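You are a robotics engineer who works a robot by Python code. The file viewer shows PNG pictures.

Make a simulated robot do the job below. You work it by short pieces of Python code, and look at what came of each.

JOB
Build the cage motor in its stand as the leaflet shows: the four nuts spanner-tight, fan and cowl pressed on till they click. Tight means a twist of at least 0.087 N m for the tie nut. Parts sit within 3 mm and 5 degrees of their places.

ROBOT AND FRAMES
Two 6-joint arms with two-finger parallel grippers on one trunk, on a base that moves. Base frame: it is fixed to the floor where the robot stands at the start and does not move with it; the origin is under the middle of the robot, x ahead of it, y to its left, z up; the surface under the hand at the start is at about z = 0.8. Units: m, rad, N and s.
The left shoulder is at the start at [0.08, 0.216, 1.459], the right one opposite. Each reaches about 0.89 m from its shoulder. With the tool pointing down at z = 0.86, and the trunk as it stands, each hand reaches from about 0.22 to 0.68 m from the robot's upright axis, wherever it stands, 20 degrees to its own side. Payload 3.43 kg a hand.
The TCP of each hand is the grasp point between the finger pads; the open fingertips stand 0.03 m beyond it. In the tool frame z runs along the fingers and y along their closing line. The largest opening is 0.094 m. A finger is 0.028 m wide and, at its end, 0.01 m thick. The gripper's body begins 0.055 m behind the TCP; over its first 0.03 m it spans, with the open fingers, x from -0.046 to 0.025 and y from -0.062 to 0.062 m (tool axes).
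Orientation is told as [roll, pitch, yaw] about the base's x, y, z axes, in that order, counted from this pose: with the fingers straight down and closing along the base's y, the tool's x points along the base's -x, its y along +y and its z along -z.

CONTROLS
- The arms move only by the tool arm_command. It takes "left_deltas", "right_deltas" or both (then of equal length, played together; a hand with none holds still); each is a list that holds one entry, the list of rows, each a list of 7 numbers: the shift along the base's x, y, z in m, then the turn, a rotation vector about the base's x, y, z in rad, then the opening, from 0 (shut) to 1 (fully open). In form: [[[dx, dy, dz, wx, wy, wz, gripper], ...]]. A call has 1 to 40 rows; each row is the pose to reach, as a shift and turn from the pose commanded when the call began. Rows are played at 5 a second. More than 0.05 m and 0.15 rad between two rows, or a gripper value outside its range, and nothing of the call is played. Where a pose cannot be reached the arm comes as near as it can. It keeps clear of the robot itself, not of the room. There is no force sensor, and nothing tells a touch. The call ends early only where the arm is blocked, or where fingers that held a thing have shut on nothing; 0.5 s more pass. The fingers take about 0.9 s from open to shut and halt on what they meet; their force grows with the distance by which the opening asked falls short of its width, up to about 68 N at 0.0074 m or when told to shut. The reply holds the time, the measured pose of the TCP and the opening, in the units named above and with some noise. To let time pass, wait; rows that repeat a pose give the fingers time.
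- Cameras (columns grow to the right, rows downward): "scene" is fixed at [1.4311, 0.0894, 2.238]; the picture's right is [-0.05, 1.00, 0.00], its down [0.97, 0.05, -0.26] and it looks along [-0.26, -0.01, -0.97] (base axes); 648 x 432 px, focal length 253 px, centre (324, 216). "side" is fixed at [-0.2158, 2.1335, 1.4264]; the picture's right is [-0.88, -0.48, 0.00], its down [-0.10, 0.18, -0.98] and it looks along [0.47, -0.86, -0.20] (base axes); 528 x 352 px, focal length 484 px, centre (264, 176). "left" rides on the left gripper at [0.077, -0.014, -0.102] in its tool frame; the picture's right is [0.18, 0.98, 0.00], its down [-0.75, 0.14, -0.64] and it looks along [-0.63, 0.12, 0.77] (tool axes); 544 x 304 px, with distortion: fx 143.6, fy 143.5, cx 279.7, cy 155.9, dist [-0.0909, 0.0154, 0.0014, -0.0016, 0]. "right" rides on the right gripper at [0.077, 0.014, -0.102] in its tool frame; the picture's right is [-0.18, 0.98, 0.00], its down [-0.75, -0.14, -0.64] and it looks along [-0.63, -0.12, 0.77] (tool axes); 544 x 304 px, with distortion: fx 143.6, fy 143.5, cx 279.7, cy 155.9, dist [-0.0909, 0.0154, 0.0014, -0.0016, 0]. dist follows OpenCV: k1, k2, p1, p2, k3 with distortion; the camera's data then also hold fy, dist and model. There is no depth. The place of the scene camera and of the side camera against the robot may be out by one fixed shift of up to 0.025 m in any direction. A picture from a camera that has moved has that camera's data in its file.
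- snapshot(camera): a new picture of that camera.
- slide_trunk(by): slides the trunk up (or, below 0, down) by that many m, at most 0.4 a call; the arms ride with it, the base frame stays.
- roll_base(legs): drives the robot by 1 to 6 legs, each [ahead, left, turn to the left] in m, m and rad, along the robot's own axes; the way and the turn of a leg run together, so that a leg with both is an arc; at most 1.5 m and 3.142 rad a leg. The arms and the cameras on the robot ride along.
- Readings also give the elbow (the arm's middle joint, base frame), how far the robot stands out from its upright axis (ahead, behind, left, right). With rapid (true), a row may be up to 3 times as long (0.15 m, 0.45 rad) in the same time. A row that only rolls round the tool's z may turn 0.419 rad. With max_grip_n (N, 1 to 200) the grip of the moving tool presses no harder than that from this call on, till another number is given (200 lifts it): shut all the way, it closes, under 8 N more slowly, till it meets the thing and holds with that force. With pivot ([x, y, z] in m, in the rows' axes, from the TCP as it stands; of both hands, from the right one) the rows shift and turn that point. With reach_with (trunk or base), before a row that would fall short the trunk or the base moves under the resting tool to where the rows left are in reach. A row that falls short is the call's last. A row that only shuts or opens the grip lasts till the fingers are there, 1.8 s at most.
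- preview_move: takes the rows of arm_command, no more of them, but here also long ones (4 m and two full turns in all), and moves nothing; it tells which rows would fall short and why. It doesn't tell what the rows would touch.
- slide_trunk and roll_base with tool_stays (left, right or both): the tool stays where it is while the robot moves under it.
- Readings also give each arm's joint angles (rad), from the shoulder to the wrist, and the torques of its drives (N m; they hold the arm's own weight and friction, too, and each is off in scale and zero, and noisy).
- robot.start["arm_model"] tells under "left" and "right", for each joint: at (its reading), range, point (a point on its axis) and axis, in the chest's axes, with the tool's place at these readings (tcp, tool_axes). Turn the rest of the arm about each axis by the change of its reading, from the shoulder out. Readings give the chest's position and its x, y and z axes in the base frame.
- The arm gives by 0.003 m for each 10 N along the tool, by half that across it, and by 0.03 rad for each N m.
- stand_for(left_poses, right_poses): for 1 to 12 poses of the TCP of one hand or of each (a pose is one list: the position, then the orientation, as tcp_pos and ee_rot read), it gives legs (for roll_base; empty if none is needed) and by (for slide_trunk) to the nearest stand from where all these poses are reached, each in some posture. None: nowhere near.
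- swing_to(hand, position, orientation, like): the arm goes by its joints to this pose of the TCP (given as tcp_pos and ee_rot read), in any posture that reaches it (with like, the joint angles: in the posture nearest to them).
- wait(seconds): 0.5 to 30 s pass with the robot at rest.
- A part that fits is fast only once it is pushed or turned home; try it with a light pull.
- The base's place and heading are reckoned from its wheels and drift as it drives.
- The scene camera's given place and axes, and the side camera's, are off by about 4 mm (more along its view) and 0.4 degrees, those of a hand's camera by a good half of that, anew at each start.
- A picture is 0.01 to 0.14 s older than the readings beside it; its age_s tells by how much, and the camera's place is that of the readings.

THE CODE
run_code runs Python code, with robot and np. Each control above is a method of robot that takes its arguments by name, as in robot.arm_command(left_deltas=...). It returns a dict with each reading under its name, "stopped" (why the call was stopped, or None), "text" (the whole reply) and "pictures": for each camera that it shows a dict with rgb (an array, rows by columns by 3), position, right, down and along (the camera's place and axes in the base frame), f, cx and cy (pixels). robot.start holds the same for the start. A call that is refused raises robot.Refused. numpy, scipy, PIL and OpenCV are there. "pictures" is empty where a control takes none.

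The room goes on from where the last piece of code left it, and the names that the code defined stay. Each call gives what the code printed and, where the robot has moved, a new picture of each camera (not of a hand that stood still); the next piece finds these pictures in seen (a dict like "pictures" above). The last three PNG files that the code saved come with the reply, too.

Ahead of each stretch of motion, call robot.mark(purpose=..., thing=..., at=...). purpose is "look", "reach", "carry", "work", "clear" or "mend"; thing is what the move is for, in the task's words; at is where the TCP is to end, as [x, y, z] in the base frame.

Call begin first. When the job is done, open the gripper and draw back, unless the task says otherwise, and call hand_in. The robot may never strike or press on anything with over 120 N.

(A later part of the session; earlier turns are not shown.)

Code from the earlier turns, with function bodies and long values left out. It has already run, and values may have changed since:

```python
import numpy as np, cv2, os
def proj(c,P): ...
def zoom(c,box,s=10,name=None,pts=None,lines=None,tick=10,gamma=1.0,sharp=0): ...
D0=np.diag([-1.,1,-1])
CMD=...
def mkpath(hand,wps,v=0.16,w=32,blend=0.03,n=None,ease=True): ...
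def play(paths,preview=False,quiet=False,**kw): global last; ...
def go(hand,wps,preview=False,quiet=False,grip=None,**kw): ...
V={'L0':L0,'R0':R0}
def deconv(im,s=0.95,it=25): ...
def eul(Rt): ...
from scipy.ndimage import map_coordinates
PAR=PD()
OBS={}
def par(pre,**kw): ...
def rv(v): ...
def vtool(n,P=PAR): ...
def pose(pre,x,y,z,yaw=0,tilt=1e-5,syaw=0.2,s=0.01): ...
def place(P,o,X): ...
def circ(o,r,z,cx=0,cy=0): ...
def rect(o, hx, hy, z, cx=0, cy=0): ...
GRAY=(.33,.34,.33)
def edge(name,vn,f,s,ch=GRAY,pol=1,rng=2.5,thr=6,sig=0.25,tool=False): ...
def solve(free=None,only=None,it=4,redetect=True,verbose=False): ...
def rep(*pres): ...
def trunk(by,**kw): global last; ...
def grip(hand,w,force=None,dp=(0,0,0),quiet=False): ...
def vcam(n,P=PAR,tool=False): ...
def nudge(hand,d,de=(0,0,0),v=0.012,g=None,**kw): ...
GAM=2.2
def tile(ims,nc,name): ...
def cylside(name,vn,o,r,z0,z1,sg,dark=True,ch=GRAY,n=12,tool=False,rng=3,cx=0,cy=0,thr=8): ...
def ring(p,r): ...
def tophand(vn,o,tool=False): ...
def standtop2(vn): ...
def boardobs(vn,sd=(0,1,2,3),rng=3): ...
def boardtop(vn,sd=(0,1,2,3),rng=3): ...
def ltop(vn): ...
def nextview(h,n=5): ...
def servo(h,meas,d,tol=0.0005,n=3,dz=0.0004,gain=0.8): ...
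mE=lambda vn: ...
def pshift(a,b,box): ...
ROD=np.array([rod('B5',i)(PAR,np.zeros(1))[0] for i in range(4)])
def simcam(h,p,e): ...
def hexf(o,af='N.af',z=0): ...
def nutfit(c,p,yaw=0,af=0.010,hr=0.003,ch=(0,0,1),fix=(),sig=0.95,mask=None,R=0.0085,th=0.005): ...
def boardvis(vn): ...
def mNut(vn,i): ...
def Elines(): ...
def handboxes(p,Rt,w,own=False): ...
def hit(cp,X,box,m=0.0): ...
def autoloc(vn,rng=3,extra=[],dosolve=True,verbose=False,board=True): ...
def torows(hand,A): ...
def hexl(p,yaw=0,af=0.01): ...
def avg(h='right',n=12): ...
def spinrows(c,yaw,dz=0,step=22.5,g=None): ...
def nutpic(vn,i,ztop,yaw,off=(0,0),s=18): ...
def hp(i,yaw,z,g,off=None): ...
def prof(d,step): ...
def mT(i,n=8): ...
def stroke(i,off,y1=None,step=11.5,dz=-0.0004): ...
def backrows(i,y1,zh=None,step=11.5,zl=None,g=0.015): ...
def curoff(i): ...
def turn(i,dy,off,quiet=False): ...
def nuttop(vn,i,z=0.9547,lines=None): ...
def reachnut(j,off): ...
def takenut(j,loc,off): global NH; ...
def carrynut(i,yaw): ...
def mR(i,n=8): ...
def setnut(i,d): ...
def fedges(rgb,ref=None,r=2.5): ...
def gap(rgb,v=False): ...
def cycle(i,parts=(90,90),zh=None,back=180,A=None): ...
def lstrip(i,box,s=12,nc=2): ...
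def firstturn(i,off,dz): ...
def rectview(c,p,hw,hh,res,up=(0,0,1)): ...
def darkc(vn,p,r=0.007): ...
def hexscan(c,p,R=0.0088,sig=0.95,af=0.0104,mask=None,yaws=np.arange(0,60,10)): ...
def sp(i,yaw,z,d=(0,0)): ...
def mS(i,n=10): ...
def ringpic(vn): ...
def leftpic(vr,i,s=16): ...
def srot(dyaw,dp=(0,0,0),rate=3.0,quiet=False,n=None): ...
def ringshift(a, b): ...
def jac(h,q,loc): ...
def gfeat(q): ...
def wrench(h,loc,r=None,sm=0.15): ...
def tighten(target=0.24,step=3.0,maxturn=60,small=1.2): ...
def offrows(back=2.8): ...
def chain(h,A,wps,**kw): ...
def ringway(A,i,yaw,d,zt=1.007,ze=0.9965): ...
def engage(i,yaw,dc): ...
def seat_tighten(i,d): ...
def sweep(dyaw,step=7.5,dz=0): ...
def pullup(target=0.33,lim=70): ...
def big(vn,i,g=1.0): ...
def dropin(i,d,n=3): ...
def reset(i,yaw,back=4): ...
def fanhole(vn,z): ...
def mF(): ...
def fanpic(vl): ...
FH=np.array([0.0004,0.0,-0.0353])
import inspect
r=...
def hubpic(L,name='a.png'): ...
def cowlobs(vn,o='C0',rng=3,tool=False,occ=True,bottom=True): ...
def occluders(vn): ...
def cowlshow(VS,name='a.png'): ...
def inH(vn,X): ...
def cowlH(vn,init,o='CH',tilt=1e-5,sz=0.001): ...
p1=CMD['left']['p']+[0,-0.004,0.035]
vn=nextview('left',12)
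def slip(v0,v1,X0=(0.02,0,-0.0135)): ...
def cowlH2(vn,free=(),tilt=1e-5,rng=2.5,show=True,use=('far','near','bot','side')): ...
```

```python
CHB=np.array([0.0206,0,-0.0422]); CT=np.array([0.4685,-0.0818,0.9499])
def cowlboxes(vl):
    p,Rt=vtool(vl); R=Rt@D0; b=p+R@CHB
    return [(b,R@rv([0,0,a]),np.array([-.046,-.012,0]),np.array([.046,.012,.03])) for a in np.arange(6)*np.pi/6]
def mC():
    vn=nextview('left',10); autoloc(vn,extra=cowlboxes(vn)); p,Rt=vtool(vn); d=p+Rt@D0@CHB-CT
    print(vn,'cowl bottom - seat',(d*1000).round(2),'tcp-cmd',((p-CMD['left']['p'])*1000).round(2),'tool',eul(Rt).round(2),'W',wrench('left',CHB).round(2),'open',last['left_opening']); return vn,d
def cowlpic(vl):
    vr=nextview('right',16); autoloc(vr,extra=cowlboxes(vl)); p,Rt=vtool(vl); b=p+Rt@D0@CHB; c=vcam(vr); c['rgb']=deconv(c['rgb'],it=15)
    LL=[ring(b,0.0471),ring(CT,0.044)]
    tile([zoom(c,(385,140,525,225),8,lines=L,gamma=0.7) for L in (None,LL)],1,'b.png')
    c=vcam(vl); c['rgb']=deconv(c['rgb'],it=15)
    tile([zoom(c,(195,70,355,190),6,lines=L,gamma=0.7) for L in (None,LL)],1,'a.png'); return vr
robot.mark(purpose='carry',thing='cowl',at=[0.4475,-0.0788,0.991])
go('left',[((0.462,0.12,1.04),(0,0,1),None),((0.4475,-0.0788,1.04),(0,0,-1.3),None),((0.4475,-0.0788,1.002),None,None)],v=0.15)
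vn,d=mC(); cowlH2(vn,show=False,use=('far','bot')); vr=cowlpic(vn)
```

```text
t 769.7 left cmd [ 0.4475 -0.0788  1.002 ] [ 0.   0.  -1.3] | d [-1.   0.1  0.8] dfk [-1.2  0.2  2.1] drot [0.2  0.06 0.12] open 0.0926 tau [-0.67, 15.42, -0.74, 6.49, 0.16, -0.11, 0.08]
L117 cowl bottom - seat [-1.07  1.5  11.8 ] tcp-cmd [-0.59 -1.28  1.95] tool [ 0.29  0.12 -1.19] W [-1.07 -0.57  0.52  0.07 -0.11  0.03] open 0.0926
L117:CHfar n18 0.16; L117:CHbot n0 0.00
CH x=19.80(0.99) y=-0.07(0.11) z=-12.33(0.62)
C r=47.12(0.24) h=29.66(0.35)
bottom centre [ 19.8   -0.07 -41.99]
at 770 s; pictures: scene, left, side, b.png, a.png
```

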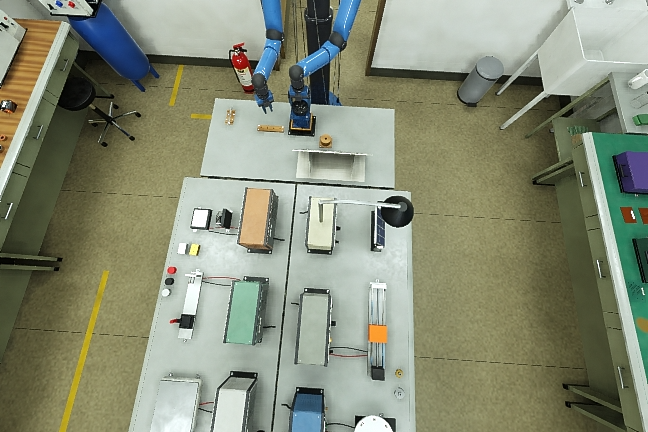

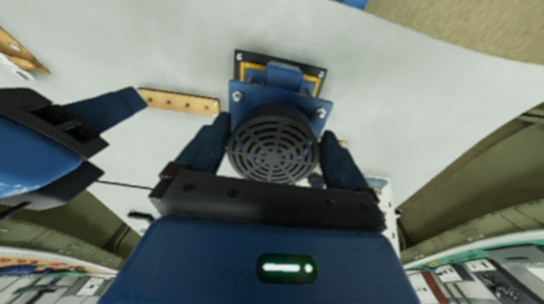

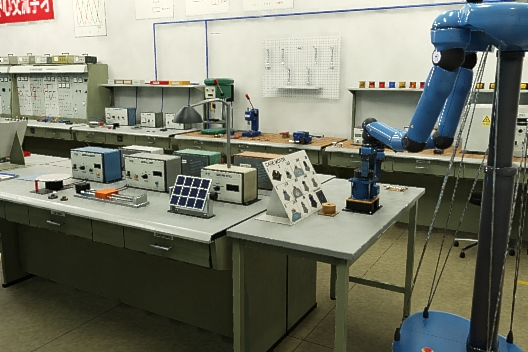

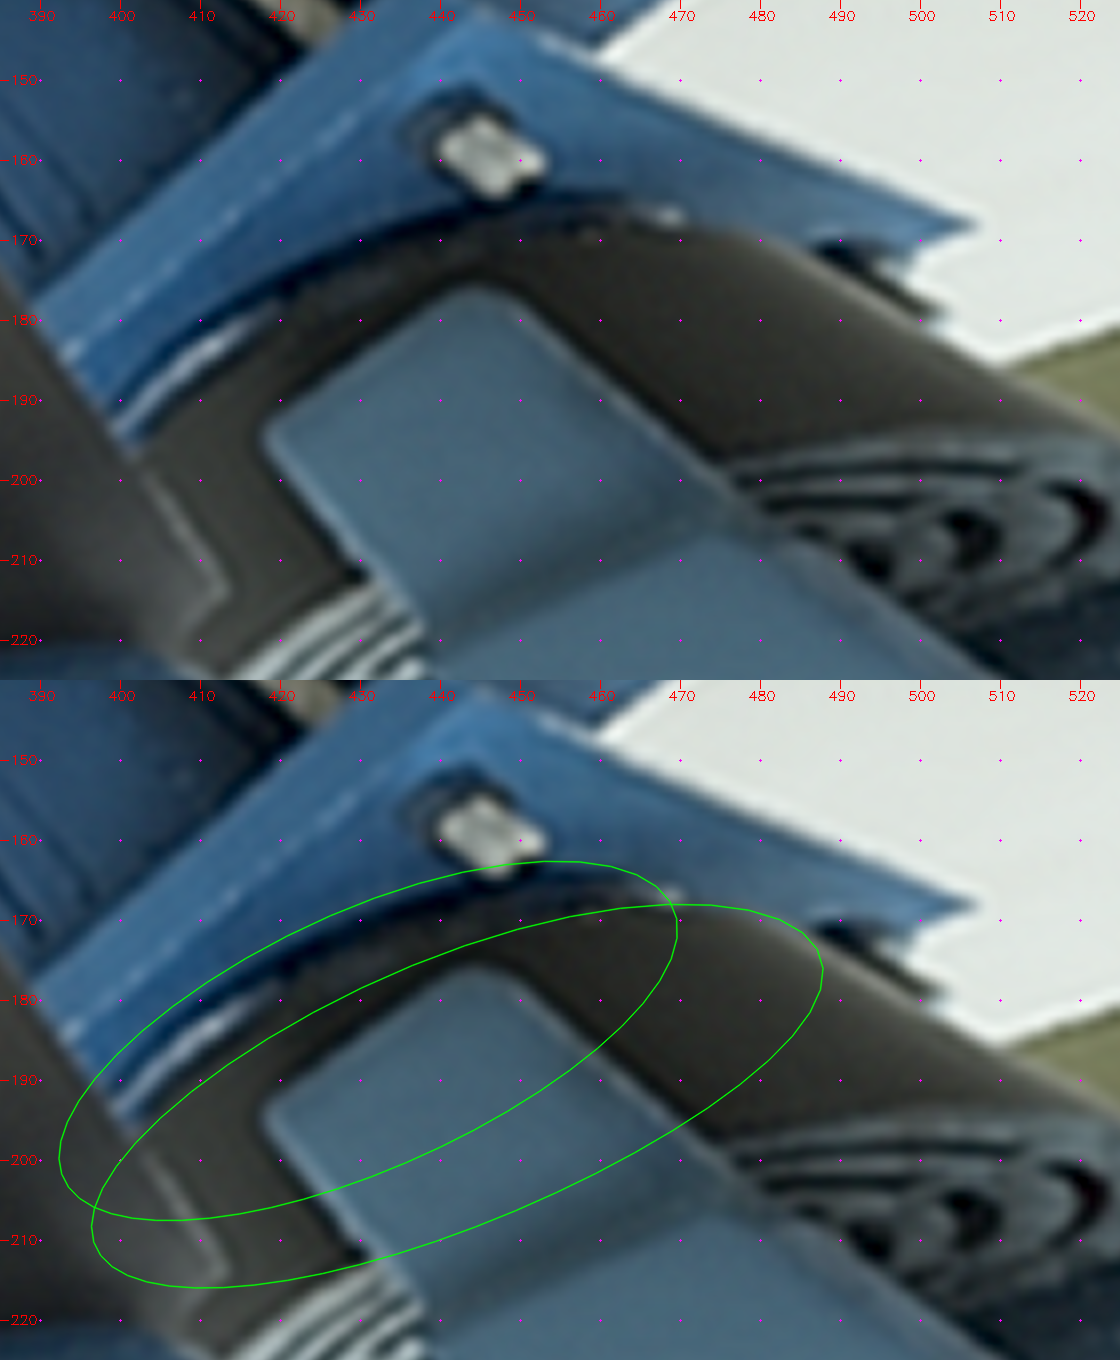

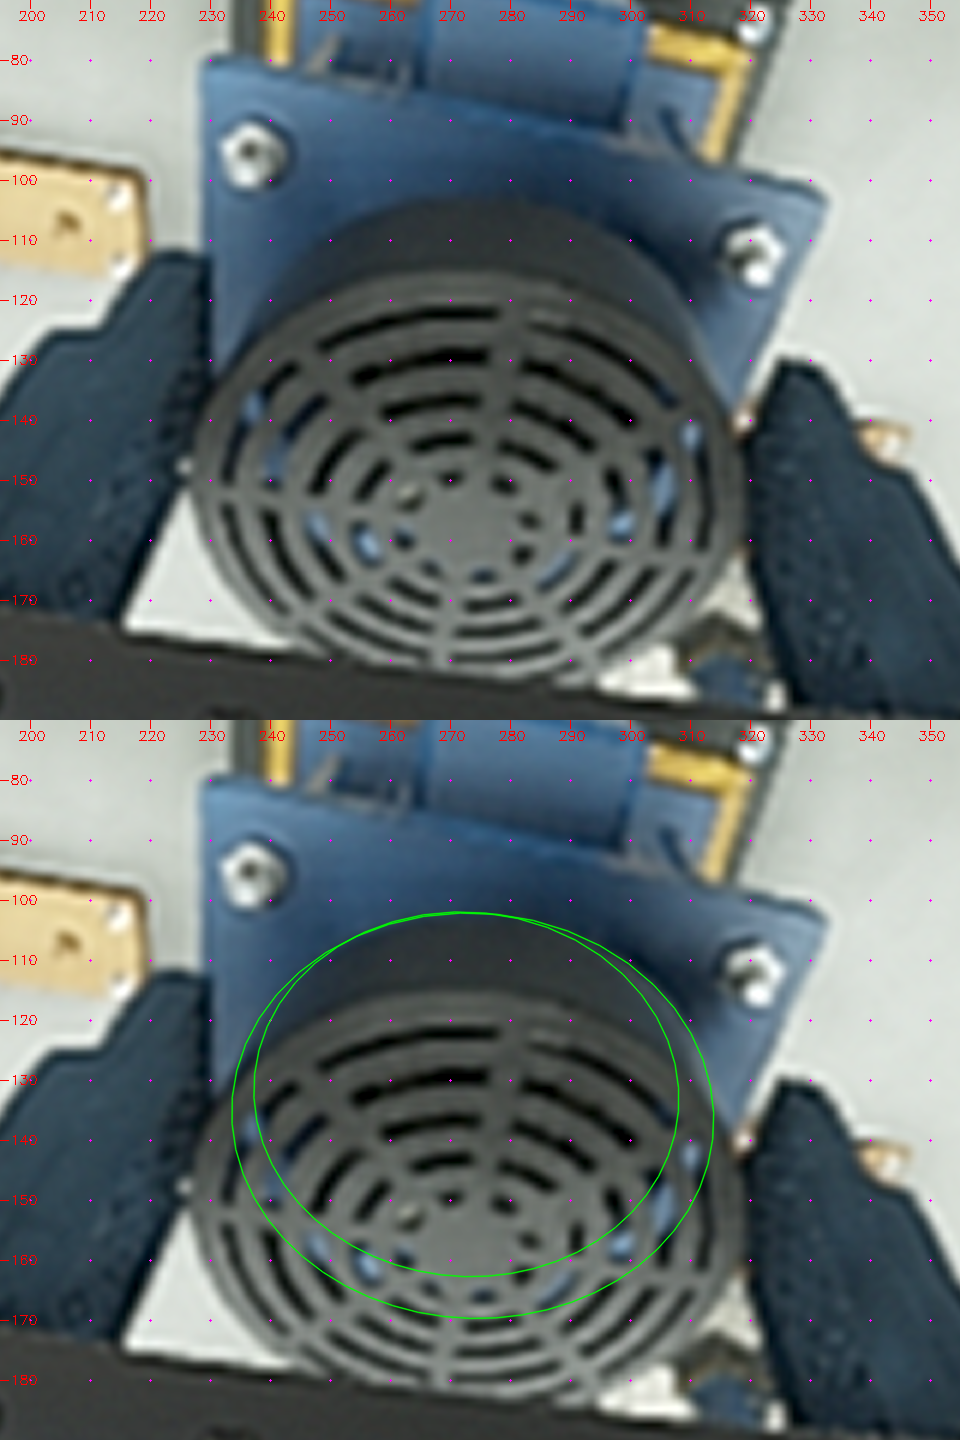

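```python
print(slip('L115','L117'))
def rover(c,p0,hw,hh,res,LL,gam=0.6):
    im=rectview(c,p0,hw,hh,res); im=(255*(im/255.)**gam).astype(np.uint8).copy()
    a=p0-c['position']; D=np.linalg.norm(a); a=a/D; r=np.cross(a,[0,0,1]); r/=np.linalg.norm(r); dn=np.cross(a,r)
    for L in LL:
        X=np.array(L)-c['position']; u=np.c_[(X@r/(X@a)*D+hw)/res,(X@dn/(X@a)*D+hh)/res]; cv2.polylines(im,[np.round(u*16).astype(np.int32)],False,(0,255,0),1,cv2.LINE_AA,4)
    return im
s=np.linspace(0,1,201)[:-1]
def sidepic(vl,vr,name='b.png',ref=None):
    p,Rt=vtool(vl); b=p+Rt@D0@CHB; c=vcam(vr); c['rgb']=deconv(c['rgb'],it=10)
    LL=[ring(b,0.0471),ring(b+[0,0,.0295],0.0471),rect('E1','E.hs','E.hs',0)(PAR,s)]+[[q,q-[0,0,.011]] for q in ROD]
    ims=[rover(c,CT+[0,0,.008],0.085,0.04,0.00017,L) for L in ([],LL)]
    if ref:
        c=vcam(ref); c['rgb']=deconv(c['rgb'],it=10); ims.append(rover(c,CT+[0,0,.008],0.085,0.04,0.00017,LL[2:]+[ring(CT,.0435),ring(CT+[0,0,.005],.0435)]))
    tile(ims,1,name)
sidepic(vn,vr,ref='R193')
```

```text
(array([ 0.03, -0.01,  0.02, -0.05, -0.02, -0.08]), 0.48)
at 770 s; pictures: b.png
```

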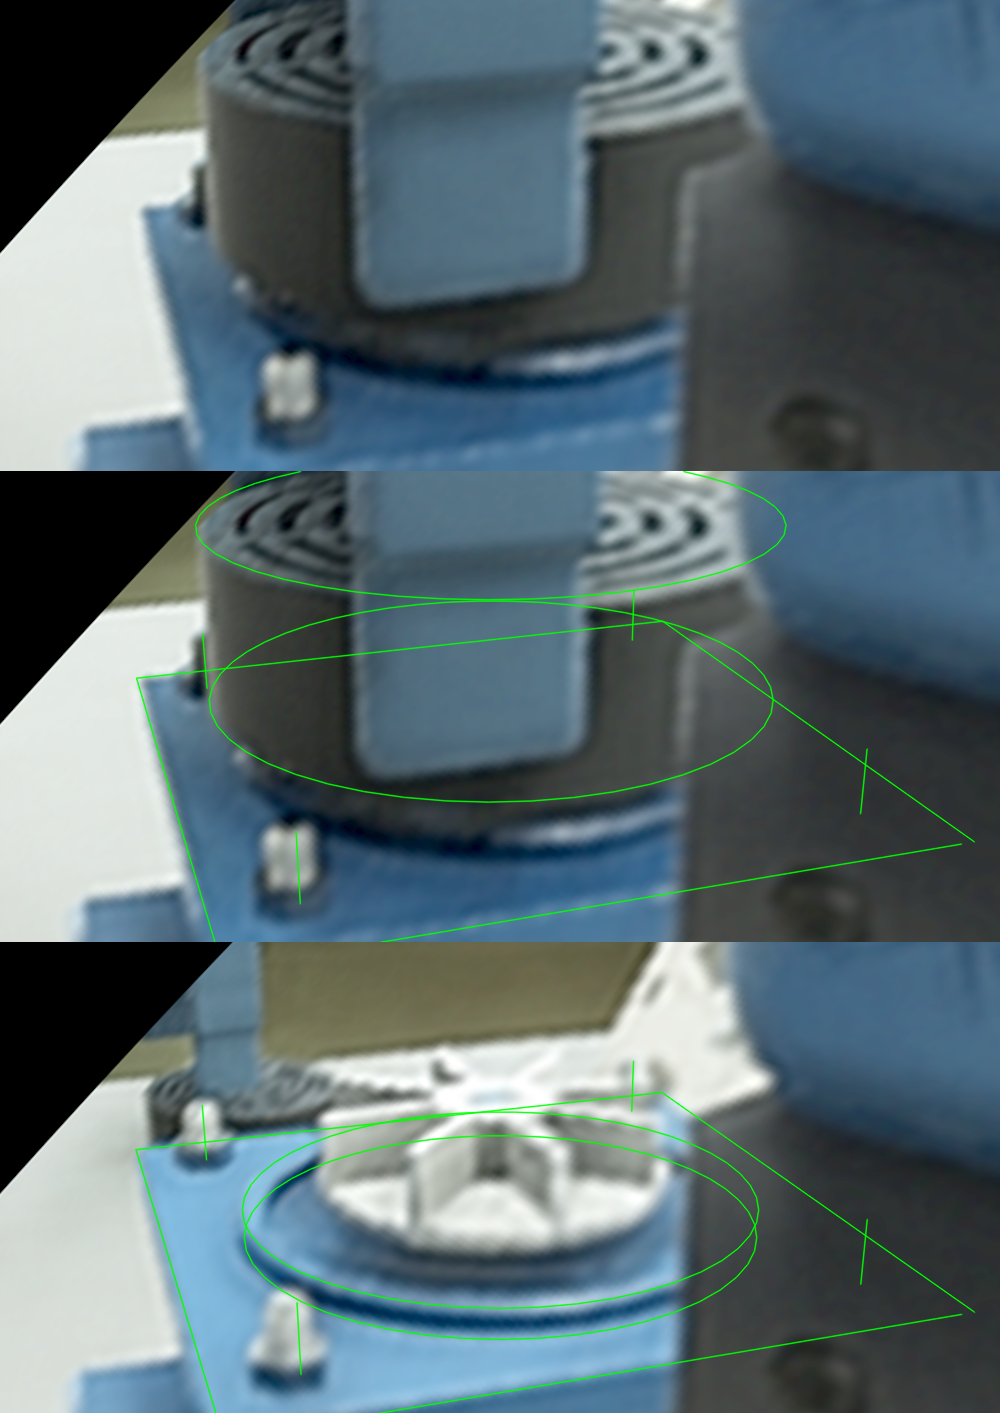

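```python
nudge('left',np.array([0.0010,-0.0013,-0.0052]),de=(-0.2,0,0),v=0.015)
vn,d=mC()
if np.hypot(*d[:2])<0.0008:
    nudge('left',np.array([-d[0]*.5,-d[1]*.5,-0.004]),v=0.01)
    vn,d=mC()
print(slip('L117',vn)); vr=nextview('right',16); autoloc(vr,extra=cowlboxes(vn)); sidepic(vn,vr)
```

```text
t 770.8 left cmd [ 0.4485 -0.0801  0.9968] [-0.2  0.  -1.3] | d [ 0.3 -0.   0.6] dfk [-0.4  0.9  1.4] drot [-0.06  0.12  0.15] open 0.0926 tau [0.51, 16.56, -0.74, 6.31, 0.1, -0.13, 0.05]
L118 cowl bottom - seat [ 0.74 -0.45  6.52] tcp-cmd [ 0.25 -1.55  1.87] tool [-0.23  0.14 -1.2 ] W [ 0.23  0.07  1.31 -0.03  0.13 -0.01] open 0.0926
(array([ 0.  ,  0.04,  0.  , -0.15, -0.02,  0.03]), 0.55)
at 771 s; pictures: scene, left, side, b.png
```

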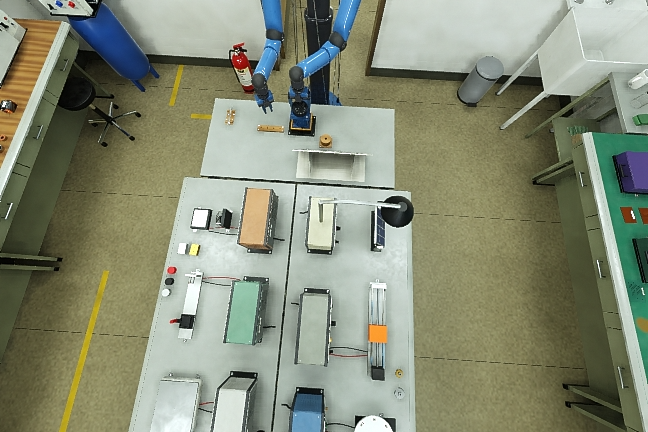

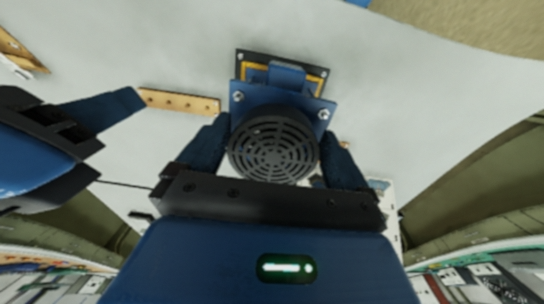

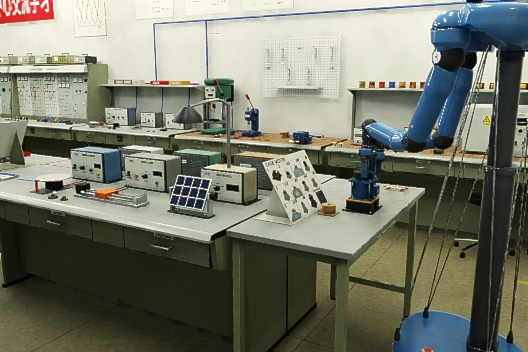

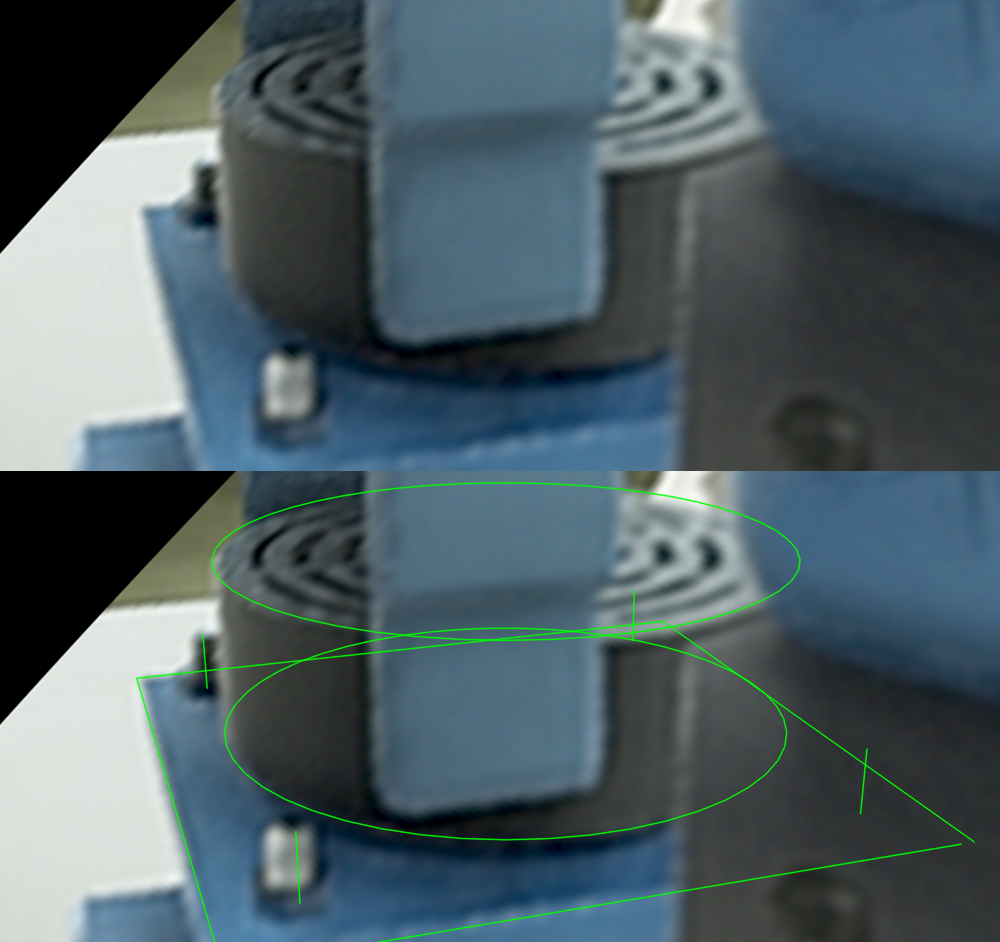

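```python
robot.mark(purpose='work',thing='cowl',at=[0.448,-0.080,0.990])
nudge('left',np.array([-0.0005,0.0003,-0.0055]),v=0.01)
vn,d=mC()
print(slip('L118',vn)); vr=nextview('right',16); autoloc(vr,extra=cowlboxes(vn)); sidepic(vn,vr)
```

```text
t 772.0 left cmd [ 0.448  -0.0798  0.9913] [-0.2  0.  -1.3] | d [-0.6 -0.5  1.8] dfk [-0.8  1.1  3. ] drot [-0.01  0.16  0.15] open 0.0926 tau [-0.04, 15.28, -0.4, 6.33, -0.07, 0.14, 0.09]
L119 cowl bottom - seat [-0.27  0.78  1.79] tcp-cmd [-0.23 -0.64  2.65] tool [-0.19  0.18 -1.22] W [ 0.49 -0.34 -0.84  0.04 -0.1   0.03] open 0.0926
(array([-0.02, -0.04, -0.01,  0.14, -0.01,  0.17]), 0.45)
at 772 s; pictures: scene, left, side, b.png
```

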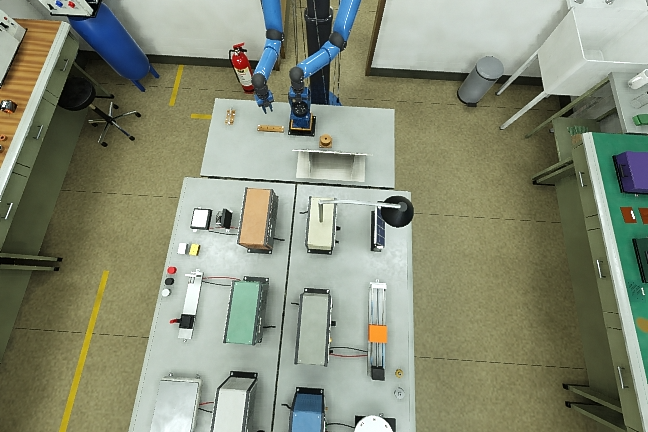

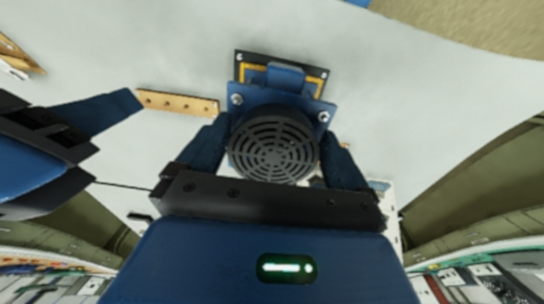

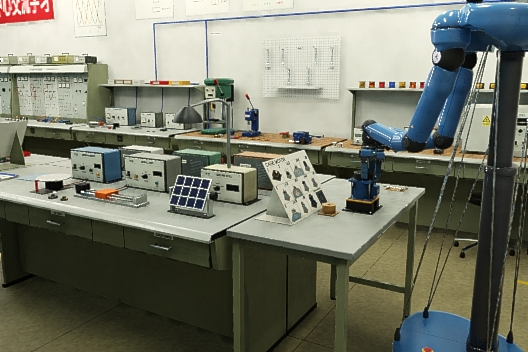

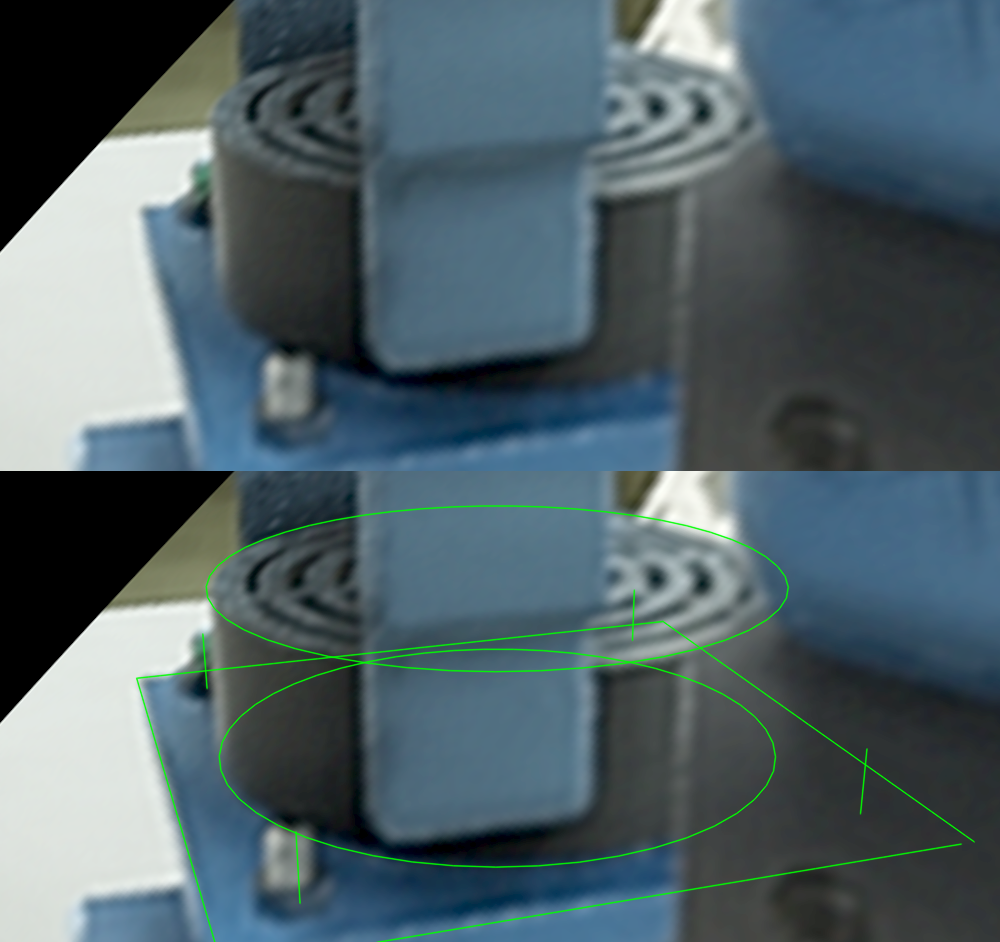

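```python
nudge('left',np.array([0.0001,-0.0003,-0.0055]),v=0.01)
vn,d=mC()
print(slip('L119',vn)); vr=nextview('right',16); autoloc(vr,extra=cowlboxes(vn)); sidepic(vn,vr)
```

```text
t 773.4 left cmd [ 0.4481 -0.0801  0.9858] [-0.2  0.  -1.3] | d [-0.3 -0.3  6.7] dfk [-1.6  1.2  4.9] drot [0.11 0.03 0.19] open 0.0926 tau [-0.46, 12.53, -0.56, 2.9, 0.24, 1.25, 0.08]
L120 cowl bottom - seat [-0.51  1.2  -0.35] tcp-cmd [-0.68 -0.04  5.96] tool [-0.09  0.04 -1.1 ] W [  4.55  -4.55 -13.72   0.11  -0.04   0.11] open 0.0926
(array([ 0.01,  0.01,  0.04, -0.  ,  0.15, -0.12]), 0.22)
at 773 s; pictures: scene, side, b.png
```

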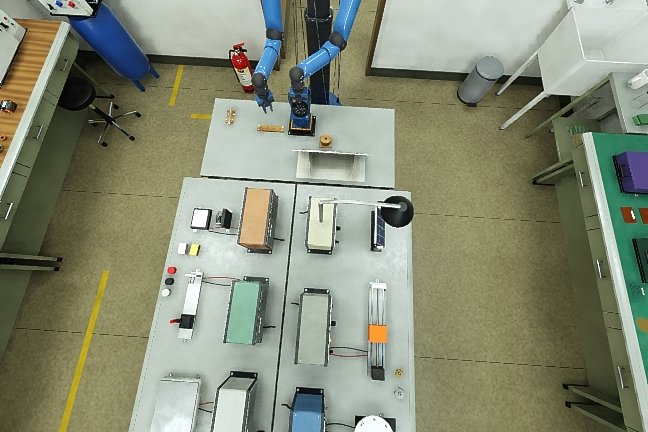

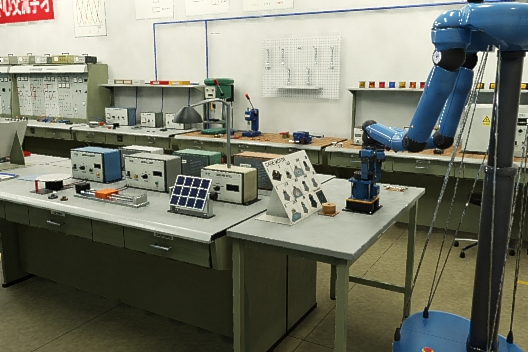

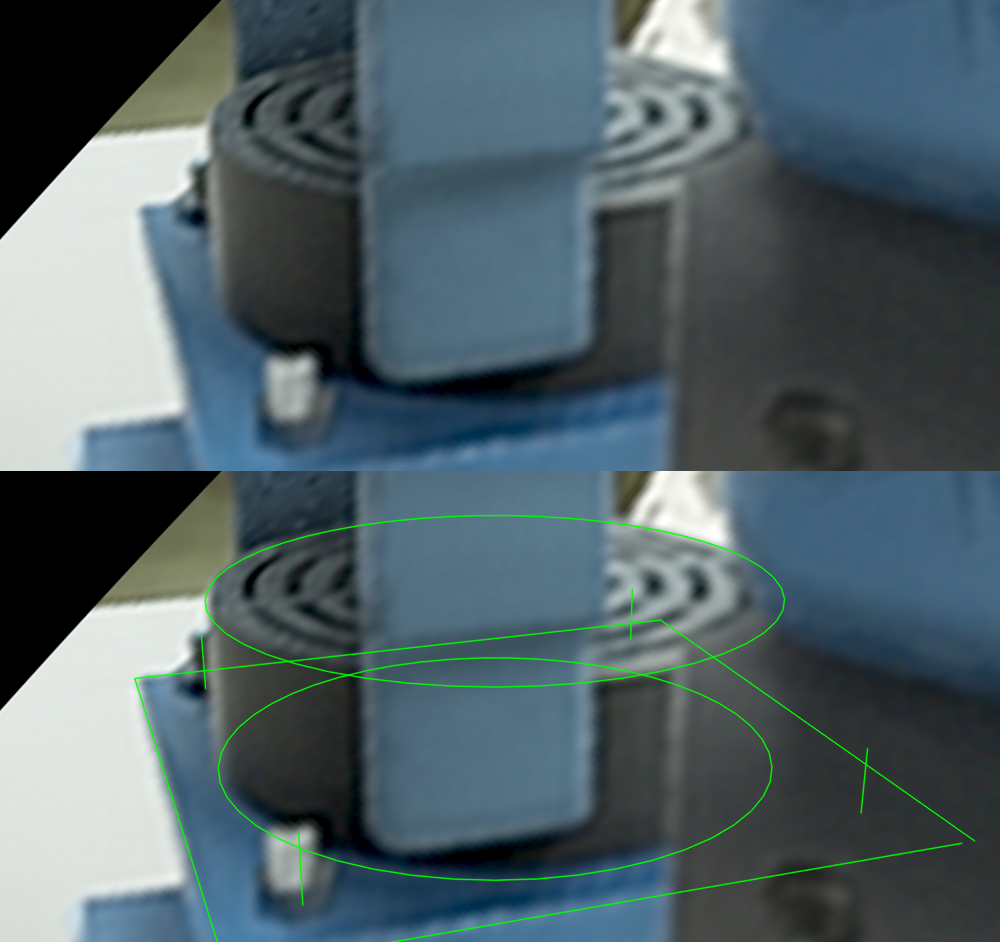

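```python
nudge('left',np.array([-0.0008,0.0010,-0.0028]),v=0.01)
vn,d=mC(); vr0=nextview('right',16); autoloc(vr0,extra=cowlboxes(vn)); sidepic(vn,vr0,'a.png')
p=CMD['left']['p'].copy(); p[2]=0.9916
go('left',[(p,None,None)],v=0.015)
vn2,d=mC(); print(slip(vn,vn2)); vr=nextview('right',16); autoloc(vr,extra=cowlboxes(vn2)); sidepic(vn2,vr)
```

```text
t 774.4 left cmd [ 0.4473 -0.0791  0.983 ] [-0.2  0.  -1.3] | d [ 0.3 -1.3  9.3] dfk [-0.5  0.5  7.7] drot [ 0.01 -0.49  0.23] open 0.0926 tau [-0.59, 7.52, -0.55, 1.25, 0.33, -0.16, 0.09]
L121 cowl bottom - seat [-0.5   1.34 -0.49] tcp-cmd [-0.23 -0.87  8.45] tool [-0.15 -0.44 -1.04] W [ -0.33  -0.94 -16.15   0.05  -0.14   0.05] open 0.0926
t 775.7 left cmd [ 0.4473 -0.0791  0.9916] [-0.2  0.  -1.3] | d [ 0.4 -1.3  0.8] dfk [-0.  -0.3  0.5] drot [ 0.03 -0.21  0.2 ] open 0.0926 tau [0.92, 17.57, -0.26, 7.64, 0.1, -0.18, -0.04]
L122 cowl bottom - seat [-0.49  0.81  0.28] tcp-cmd [ 0.02 -1.42  0.73] tool [-0.09 -0.13 -1.13] W [-0.11  0.88  4.87 -0.15  0.15 -0.11] open 0.0926
(array([-0.01, -0.01,  0.02,  0.03, -0.22,  0.04]), 0.1)
at 776 s; pictures: scene, side, a.png, b.png
```

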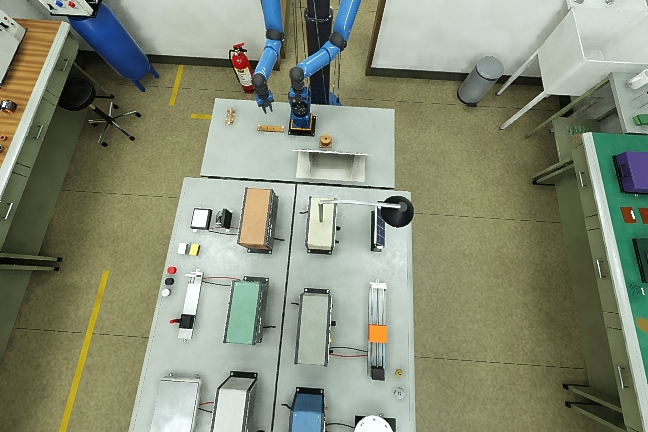

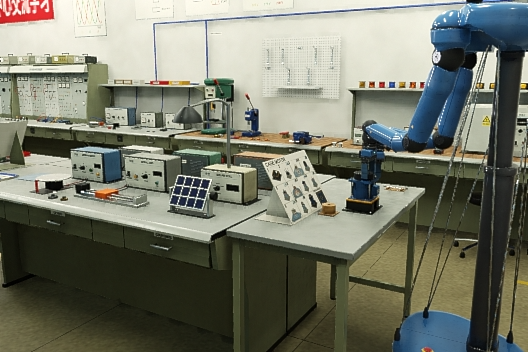

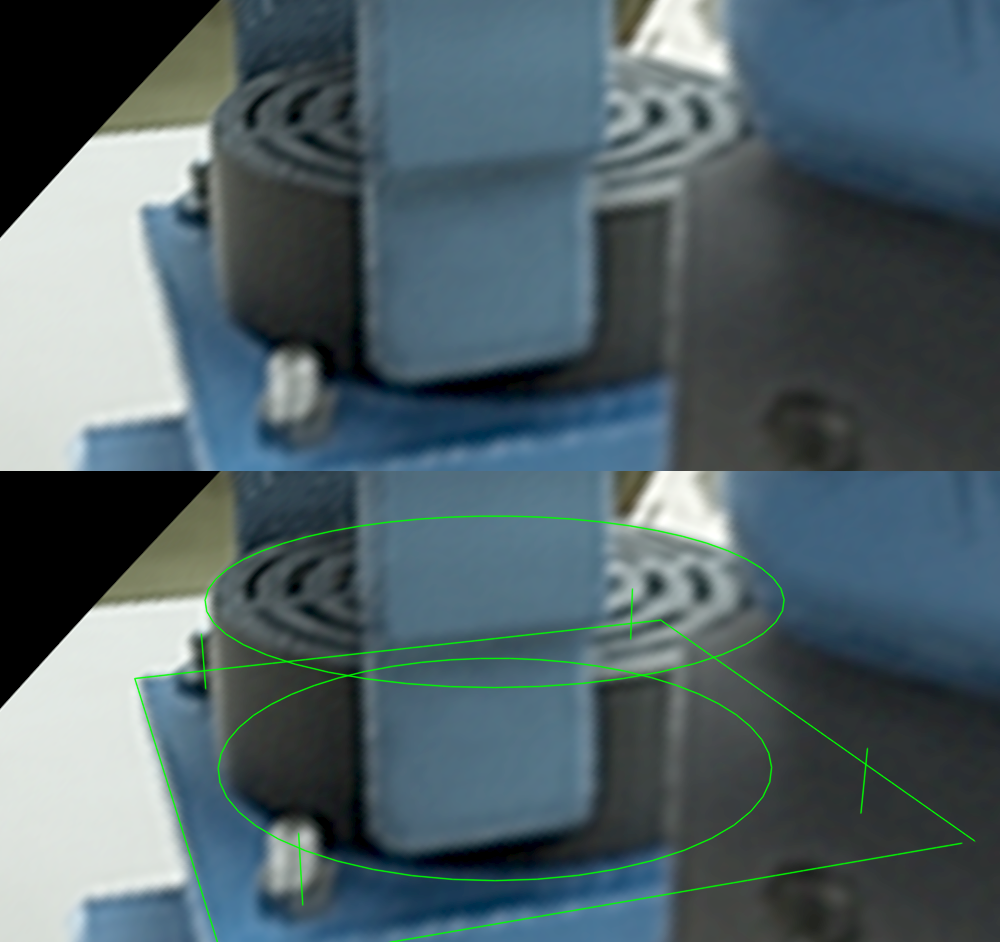

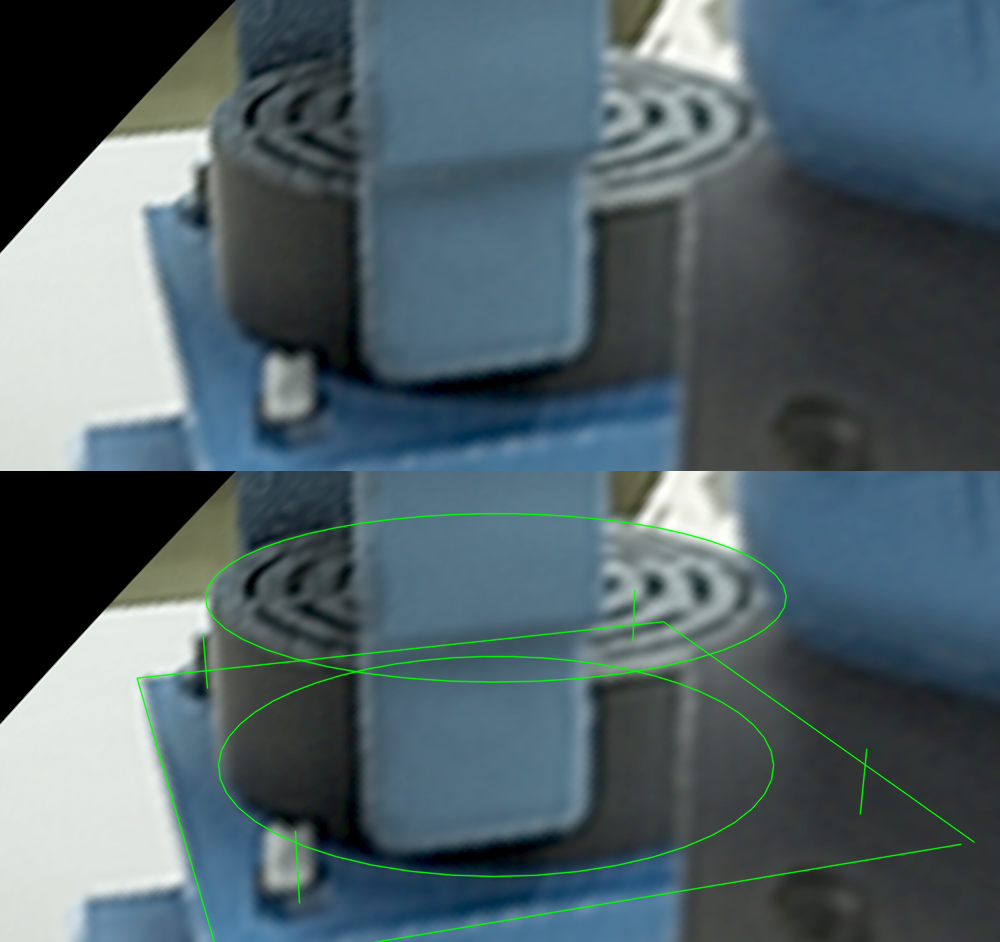

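```python
vrp=vr
nudge('left',np.array([0,0,0.0013]),v=0.01)
vn3,d=mC(); print(slip(vn2,vn3)); vr=nextview('right',16); autoloc(vr,extra=cowlboxes(vn3)); sidepic(vn3,vr)
def shift(va,vb,box):
    x0,y0,x1,y1=box; a,b=[V[k]['rgb'].mean(2).astype(np.float32) for k in (va,vb)]
    W=np.array([[1,0,x0],[0,1,y0]],np.float32); cc,W=cv2.findTransformECC(a[y0:y1,x0:x1].copy(),b,W,cv2.MOTION_TRANSLATION,(3,100,1e-6),None,1); return (W[:,2]-[x0,y0]).round(2)
for a,b in [('L119','L120'),('L120','L121'),('L121','L122'),('L122',vn3)]: print(a,b,'plate corners',shift(a,b,(222,74,240,90)),shift(a,b,(322,96,345,112)))
for a,b in [('R196','R197'),('R197','R198'),('R198','R199'),(vrp,vr)]: print(a,b,'cowl top',shift(a,b,(485,185,515,203)),'plate',shift(a,b,(432,132,480,160)))
```

```text
t 776.2 left cmd [ 0.4473 -0.0791  0.9929] [-0.2  0.  -1.3] | d [ 0.5 -1.3 -0.4] dfk [-0.9 -0.1 -1.3] drot [0.09 0.04 0.18] open 0.0926 tau [1.15, 18.82, -0.8, 8.44, 0.04, -0.21, 0.03]
L123 cowl bottom - seat [-0.52  0.84  0.33] tcp-cmd [ 0.1  -1.39 -0.46] tool [-0.09  0.02 -1.12] W [-0.14  1.16  7.59 -0.16  0.18 -0.05] open 0.0926
(array([-0.02, -0.  , -0.  ,  0.01, -0.08,  0.03]), 0.09)
L119 L120 plate corners [-0.3   0.71] [0.44 0.98]
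L120 L121 plate corners [-0.05 -0.14] [ 0.04 -0.1 ]
L121 L122 plate corners [0.06 0.07] [-0.06  0.04]
L122 L123 plate corners [-0.    0.04] [0.01 0.04]
R196 R197 cowl top [-2.65 -0.54] plate [-1.76  0.36]
R197 R198 cowl top [-0.78  0.13] plate [-0.28  0.17]
R198 R199 cowl top [ 3.63 -0.74] plate [ 2.23 -0.8 ]
R199 R200 cowl top [-0.05 -0.14] plate [ 0.12 -0.22]
at 776 s; pictures: scene, side, b.png
```

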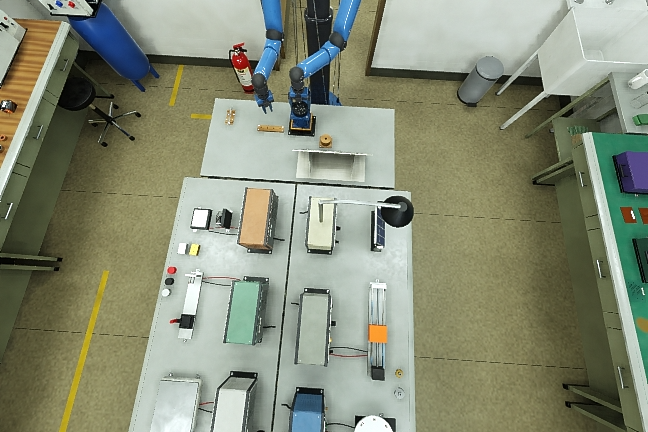

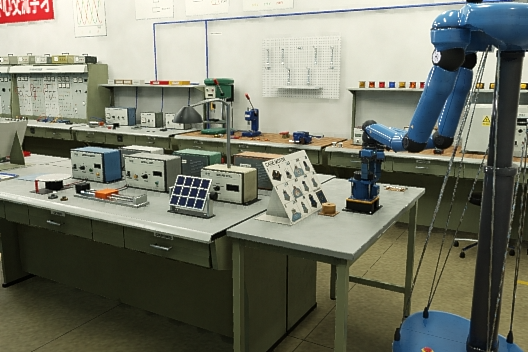

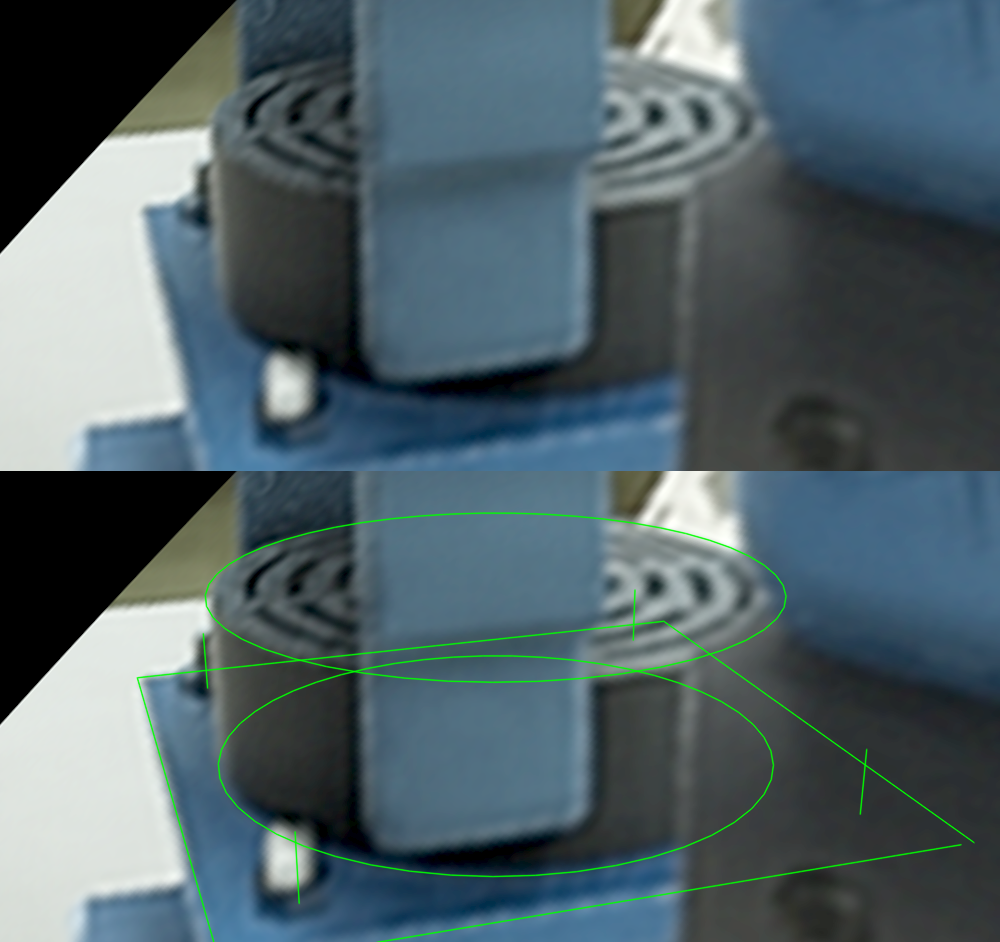

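```python
robot.mark(purpose='clear',thing='cowl',at=[0.39,0.14,1.04])
nudge('left',np.array([0,-0.0003,-0.0026]),v=0.015)
grip('left',0.094)
print(wrench('left',CHB).round(2)); assert last['left_opening']>0.0932
p=CMD['left']['p']
A=mkpath('left',[(p+[-0.005,0,0.004],None,0.094),(p+[-0.012,0,0.028],None,0.094)],v=0.04,blend=0.004)
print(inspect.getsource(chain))
vq=nextview('left',8); print(shift(vn3,vq,(222,74,240,90)),shift(vn3,vq,(322,96,345,112)),shift(vn3,vq,(250,125,300,165)))
```

```text
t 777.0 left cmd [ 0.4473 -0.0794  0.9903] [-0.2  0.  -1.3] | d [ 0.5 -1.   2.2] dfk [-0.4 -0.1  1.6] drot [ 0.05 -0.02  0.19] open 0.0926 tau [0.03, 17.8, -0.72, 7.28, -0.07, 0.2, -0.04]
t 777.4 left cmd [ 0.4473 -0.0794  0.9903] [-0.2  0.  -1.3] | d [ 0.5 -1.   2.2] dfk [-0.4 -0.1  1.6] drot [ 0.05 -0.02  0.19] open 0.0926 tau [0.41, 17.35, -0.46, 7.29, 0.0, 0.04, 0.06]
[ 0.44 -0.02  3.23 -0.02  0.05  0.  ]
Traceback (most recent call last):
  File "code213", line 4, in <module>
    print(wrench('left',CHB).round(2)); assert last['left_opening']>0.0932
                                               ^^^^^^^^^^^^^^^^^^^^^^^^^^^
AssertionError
at 777 s; pictures: scene, side
```

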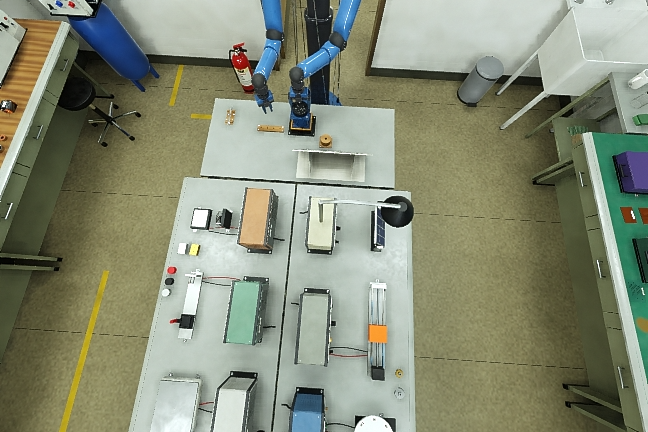

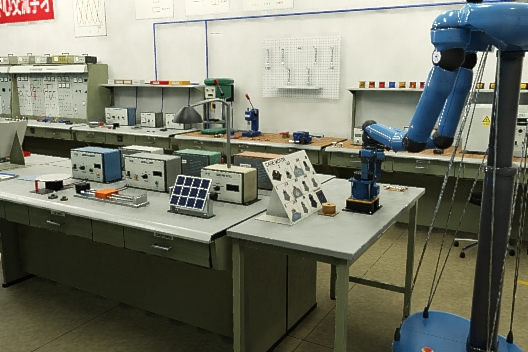

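```python
r=robot.snapshot(camera='left'); print(r['t'],r['left_opening'])
if r['left_opening']<0.0932:
    r=robot.wait(seconds=1.0); print(r['t'],r['left_opening'])
last=r
vq=nextview('left',8); print(shift(vn3,vq,(222,74,240,90)),shift(vn3,vq,(322,96,345,112)),shift(vn3,vq,(250,125,300,165)),'fingers',shift(vn3,vq,(200,106,222,130)),shift(vn3,vq,(328,125,350,152)))
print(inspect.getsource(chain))
```

```text
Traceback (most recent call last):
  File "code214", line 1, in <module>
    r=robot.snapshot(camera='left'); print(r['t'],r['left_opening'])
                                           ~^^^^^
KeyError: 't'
at 777 s; pictures: none, as the robot has not moved
```

```python
r=robot.wait(seconds=0.6); print(r['t'],r['left_opening']); last=r
vq=nextview('left',8); print(shift(vn3,vq,(222,74,240,90)),shift(vn3,vq,(322,96,345,112)),shift(vn3,vq,(250,125,300,165)),'fingers',shift(vn3,vq,(200,106,222,130)),shift(vn3,vq,(328,125,350,152)))
print(wrench('left',CHB).round(2))
```

```text
778.0 0.0926
[0.02 0.06] [-0.04 -0.02] [ 0.01 -0.05] fingers [-0.07  0.07] [0.04 0.08]
[ 0.47 -0.28  3.5   0.07  0.01 -0.05]
at 778 s; pictures: scene, side
```

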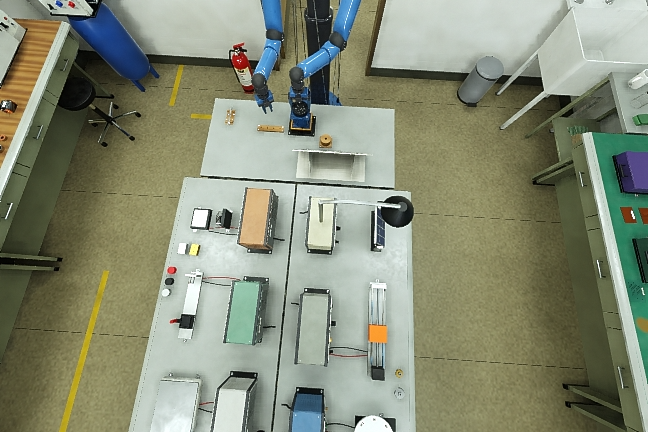

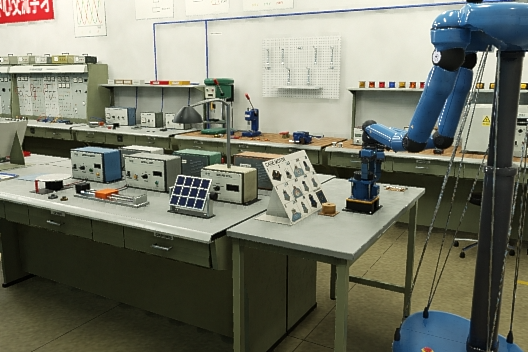

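```python
robot.mark(purpose='clear',thing='cowl',at=CMD['left']['p'].tolist())
def griphold(g,force,n=3):
    c=CMD['left']; return play({'left':np.array([np.r_[c['p'],c['e'],g]]*n)},max_grip_n=force)
r=griphold(1.0,200); print(r['text'][:200])
if r['left_opening']<0.0932:
    griphold(0.0,56,2); print(wrench('left',CHB).round(2))
    r=griphold(1.0,200)
print(wrench('left',CHB).round(2))
vq=nextview('left',8); print(shift(vn3,vq,(222,74,240,90)),shift(vn3,vq,(322,96,345,112)),shift(vn3,vq,(250,125,300,165)),'fingers',shift(vn3,vq,(200,106,222,130)),shift(vn3,vq,(328,125,350,152)))
```

```text
t 778.7 left cmd [ 0.4473 -0.0794  0.9903] [-0.2  0.  -1.3] | d [ 0.5 -1.   2.2] dfk [-0.7  0.2  1.6] drot [0.12 0.06 0.19] open 0.0926 tau [0.32, 17.3, -0.67, 6.79, 0.03, 0.03, 0.08]
t: 778.7
left_tcp_pos: [0.4478, -0.0804, 0.9925]
left_ee_rot: [-0.001, 0.003, -0.02]
left_opening: 0.0926
left_joint angles: [-0.677, 0.328, 0.0, 1.435, 0.002, -1.763, 0.658]
left_joint torques: [0.32
t 779.5 left cmd [ 0.4473 -0.0794  0.9903] [-0.2  0.  -1.3] | d [ 0.5 -1.   2.2] dfk [-0.9  0.   1.6] drot [0.07 0.1  0.18] open 0.0921 tau [0.41, 17.17, -0.54, 7.2, 0.04, 0.01, 0.1]
[ 0.27 -0.06  3.   -0.03  0.06  0.04]
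t 780.3 left cmd [ 0.4473 -0.0794  0.9903] [-0.2  0.  -1.3] | d [-0.3 -0.   3.1] dfk [-0.4 -0.4  2.5] drot [0.07 0.1  0.18] open 0.094 tau [0.01, 16.16, -0.56, 5.92, 0.11, -0.26, 0.07]
[-0.36 -0.13  0.8   0.07  0.09  0.01]
[ 0.17 -0.62] [-0.31 -0.78] [ 0.26 -0.92] fingers [-0.41 -0.21] [ 0.42 -0.22]
at 780 s; pictures: scene, side
```

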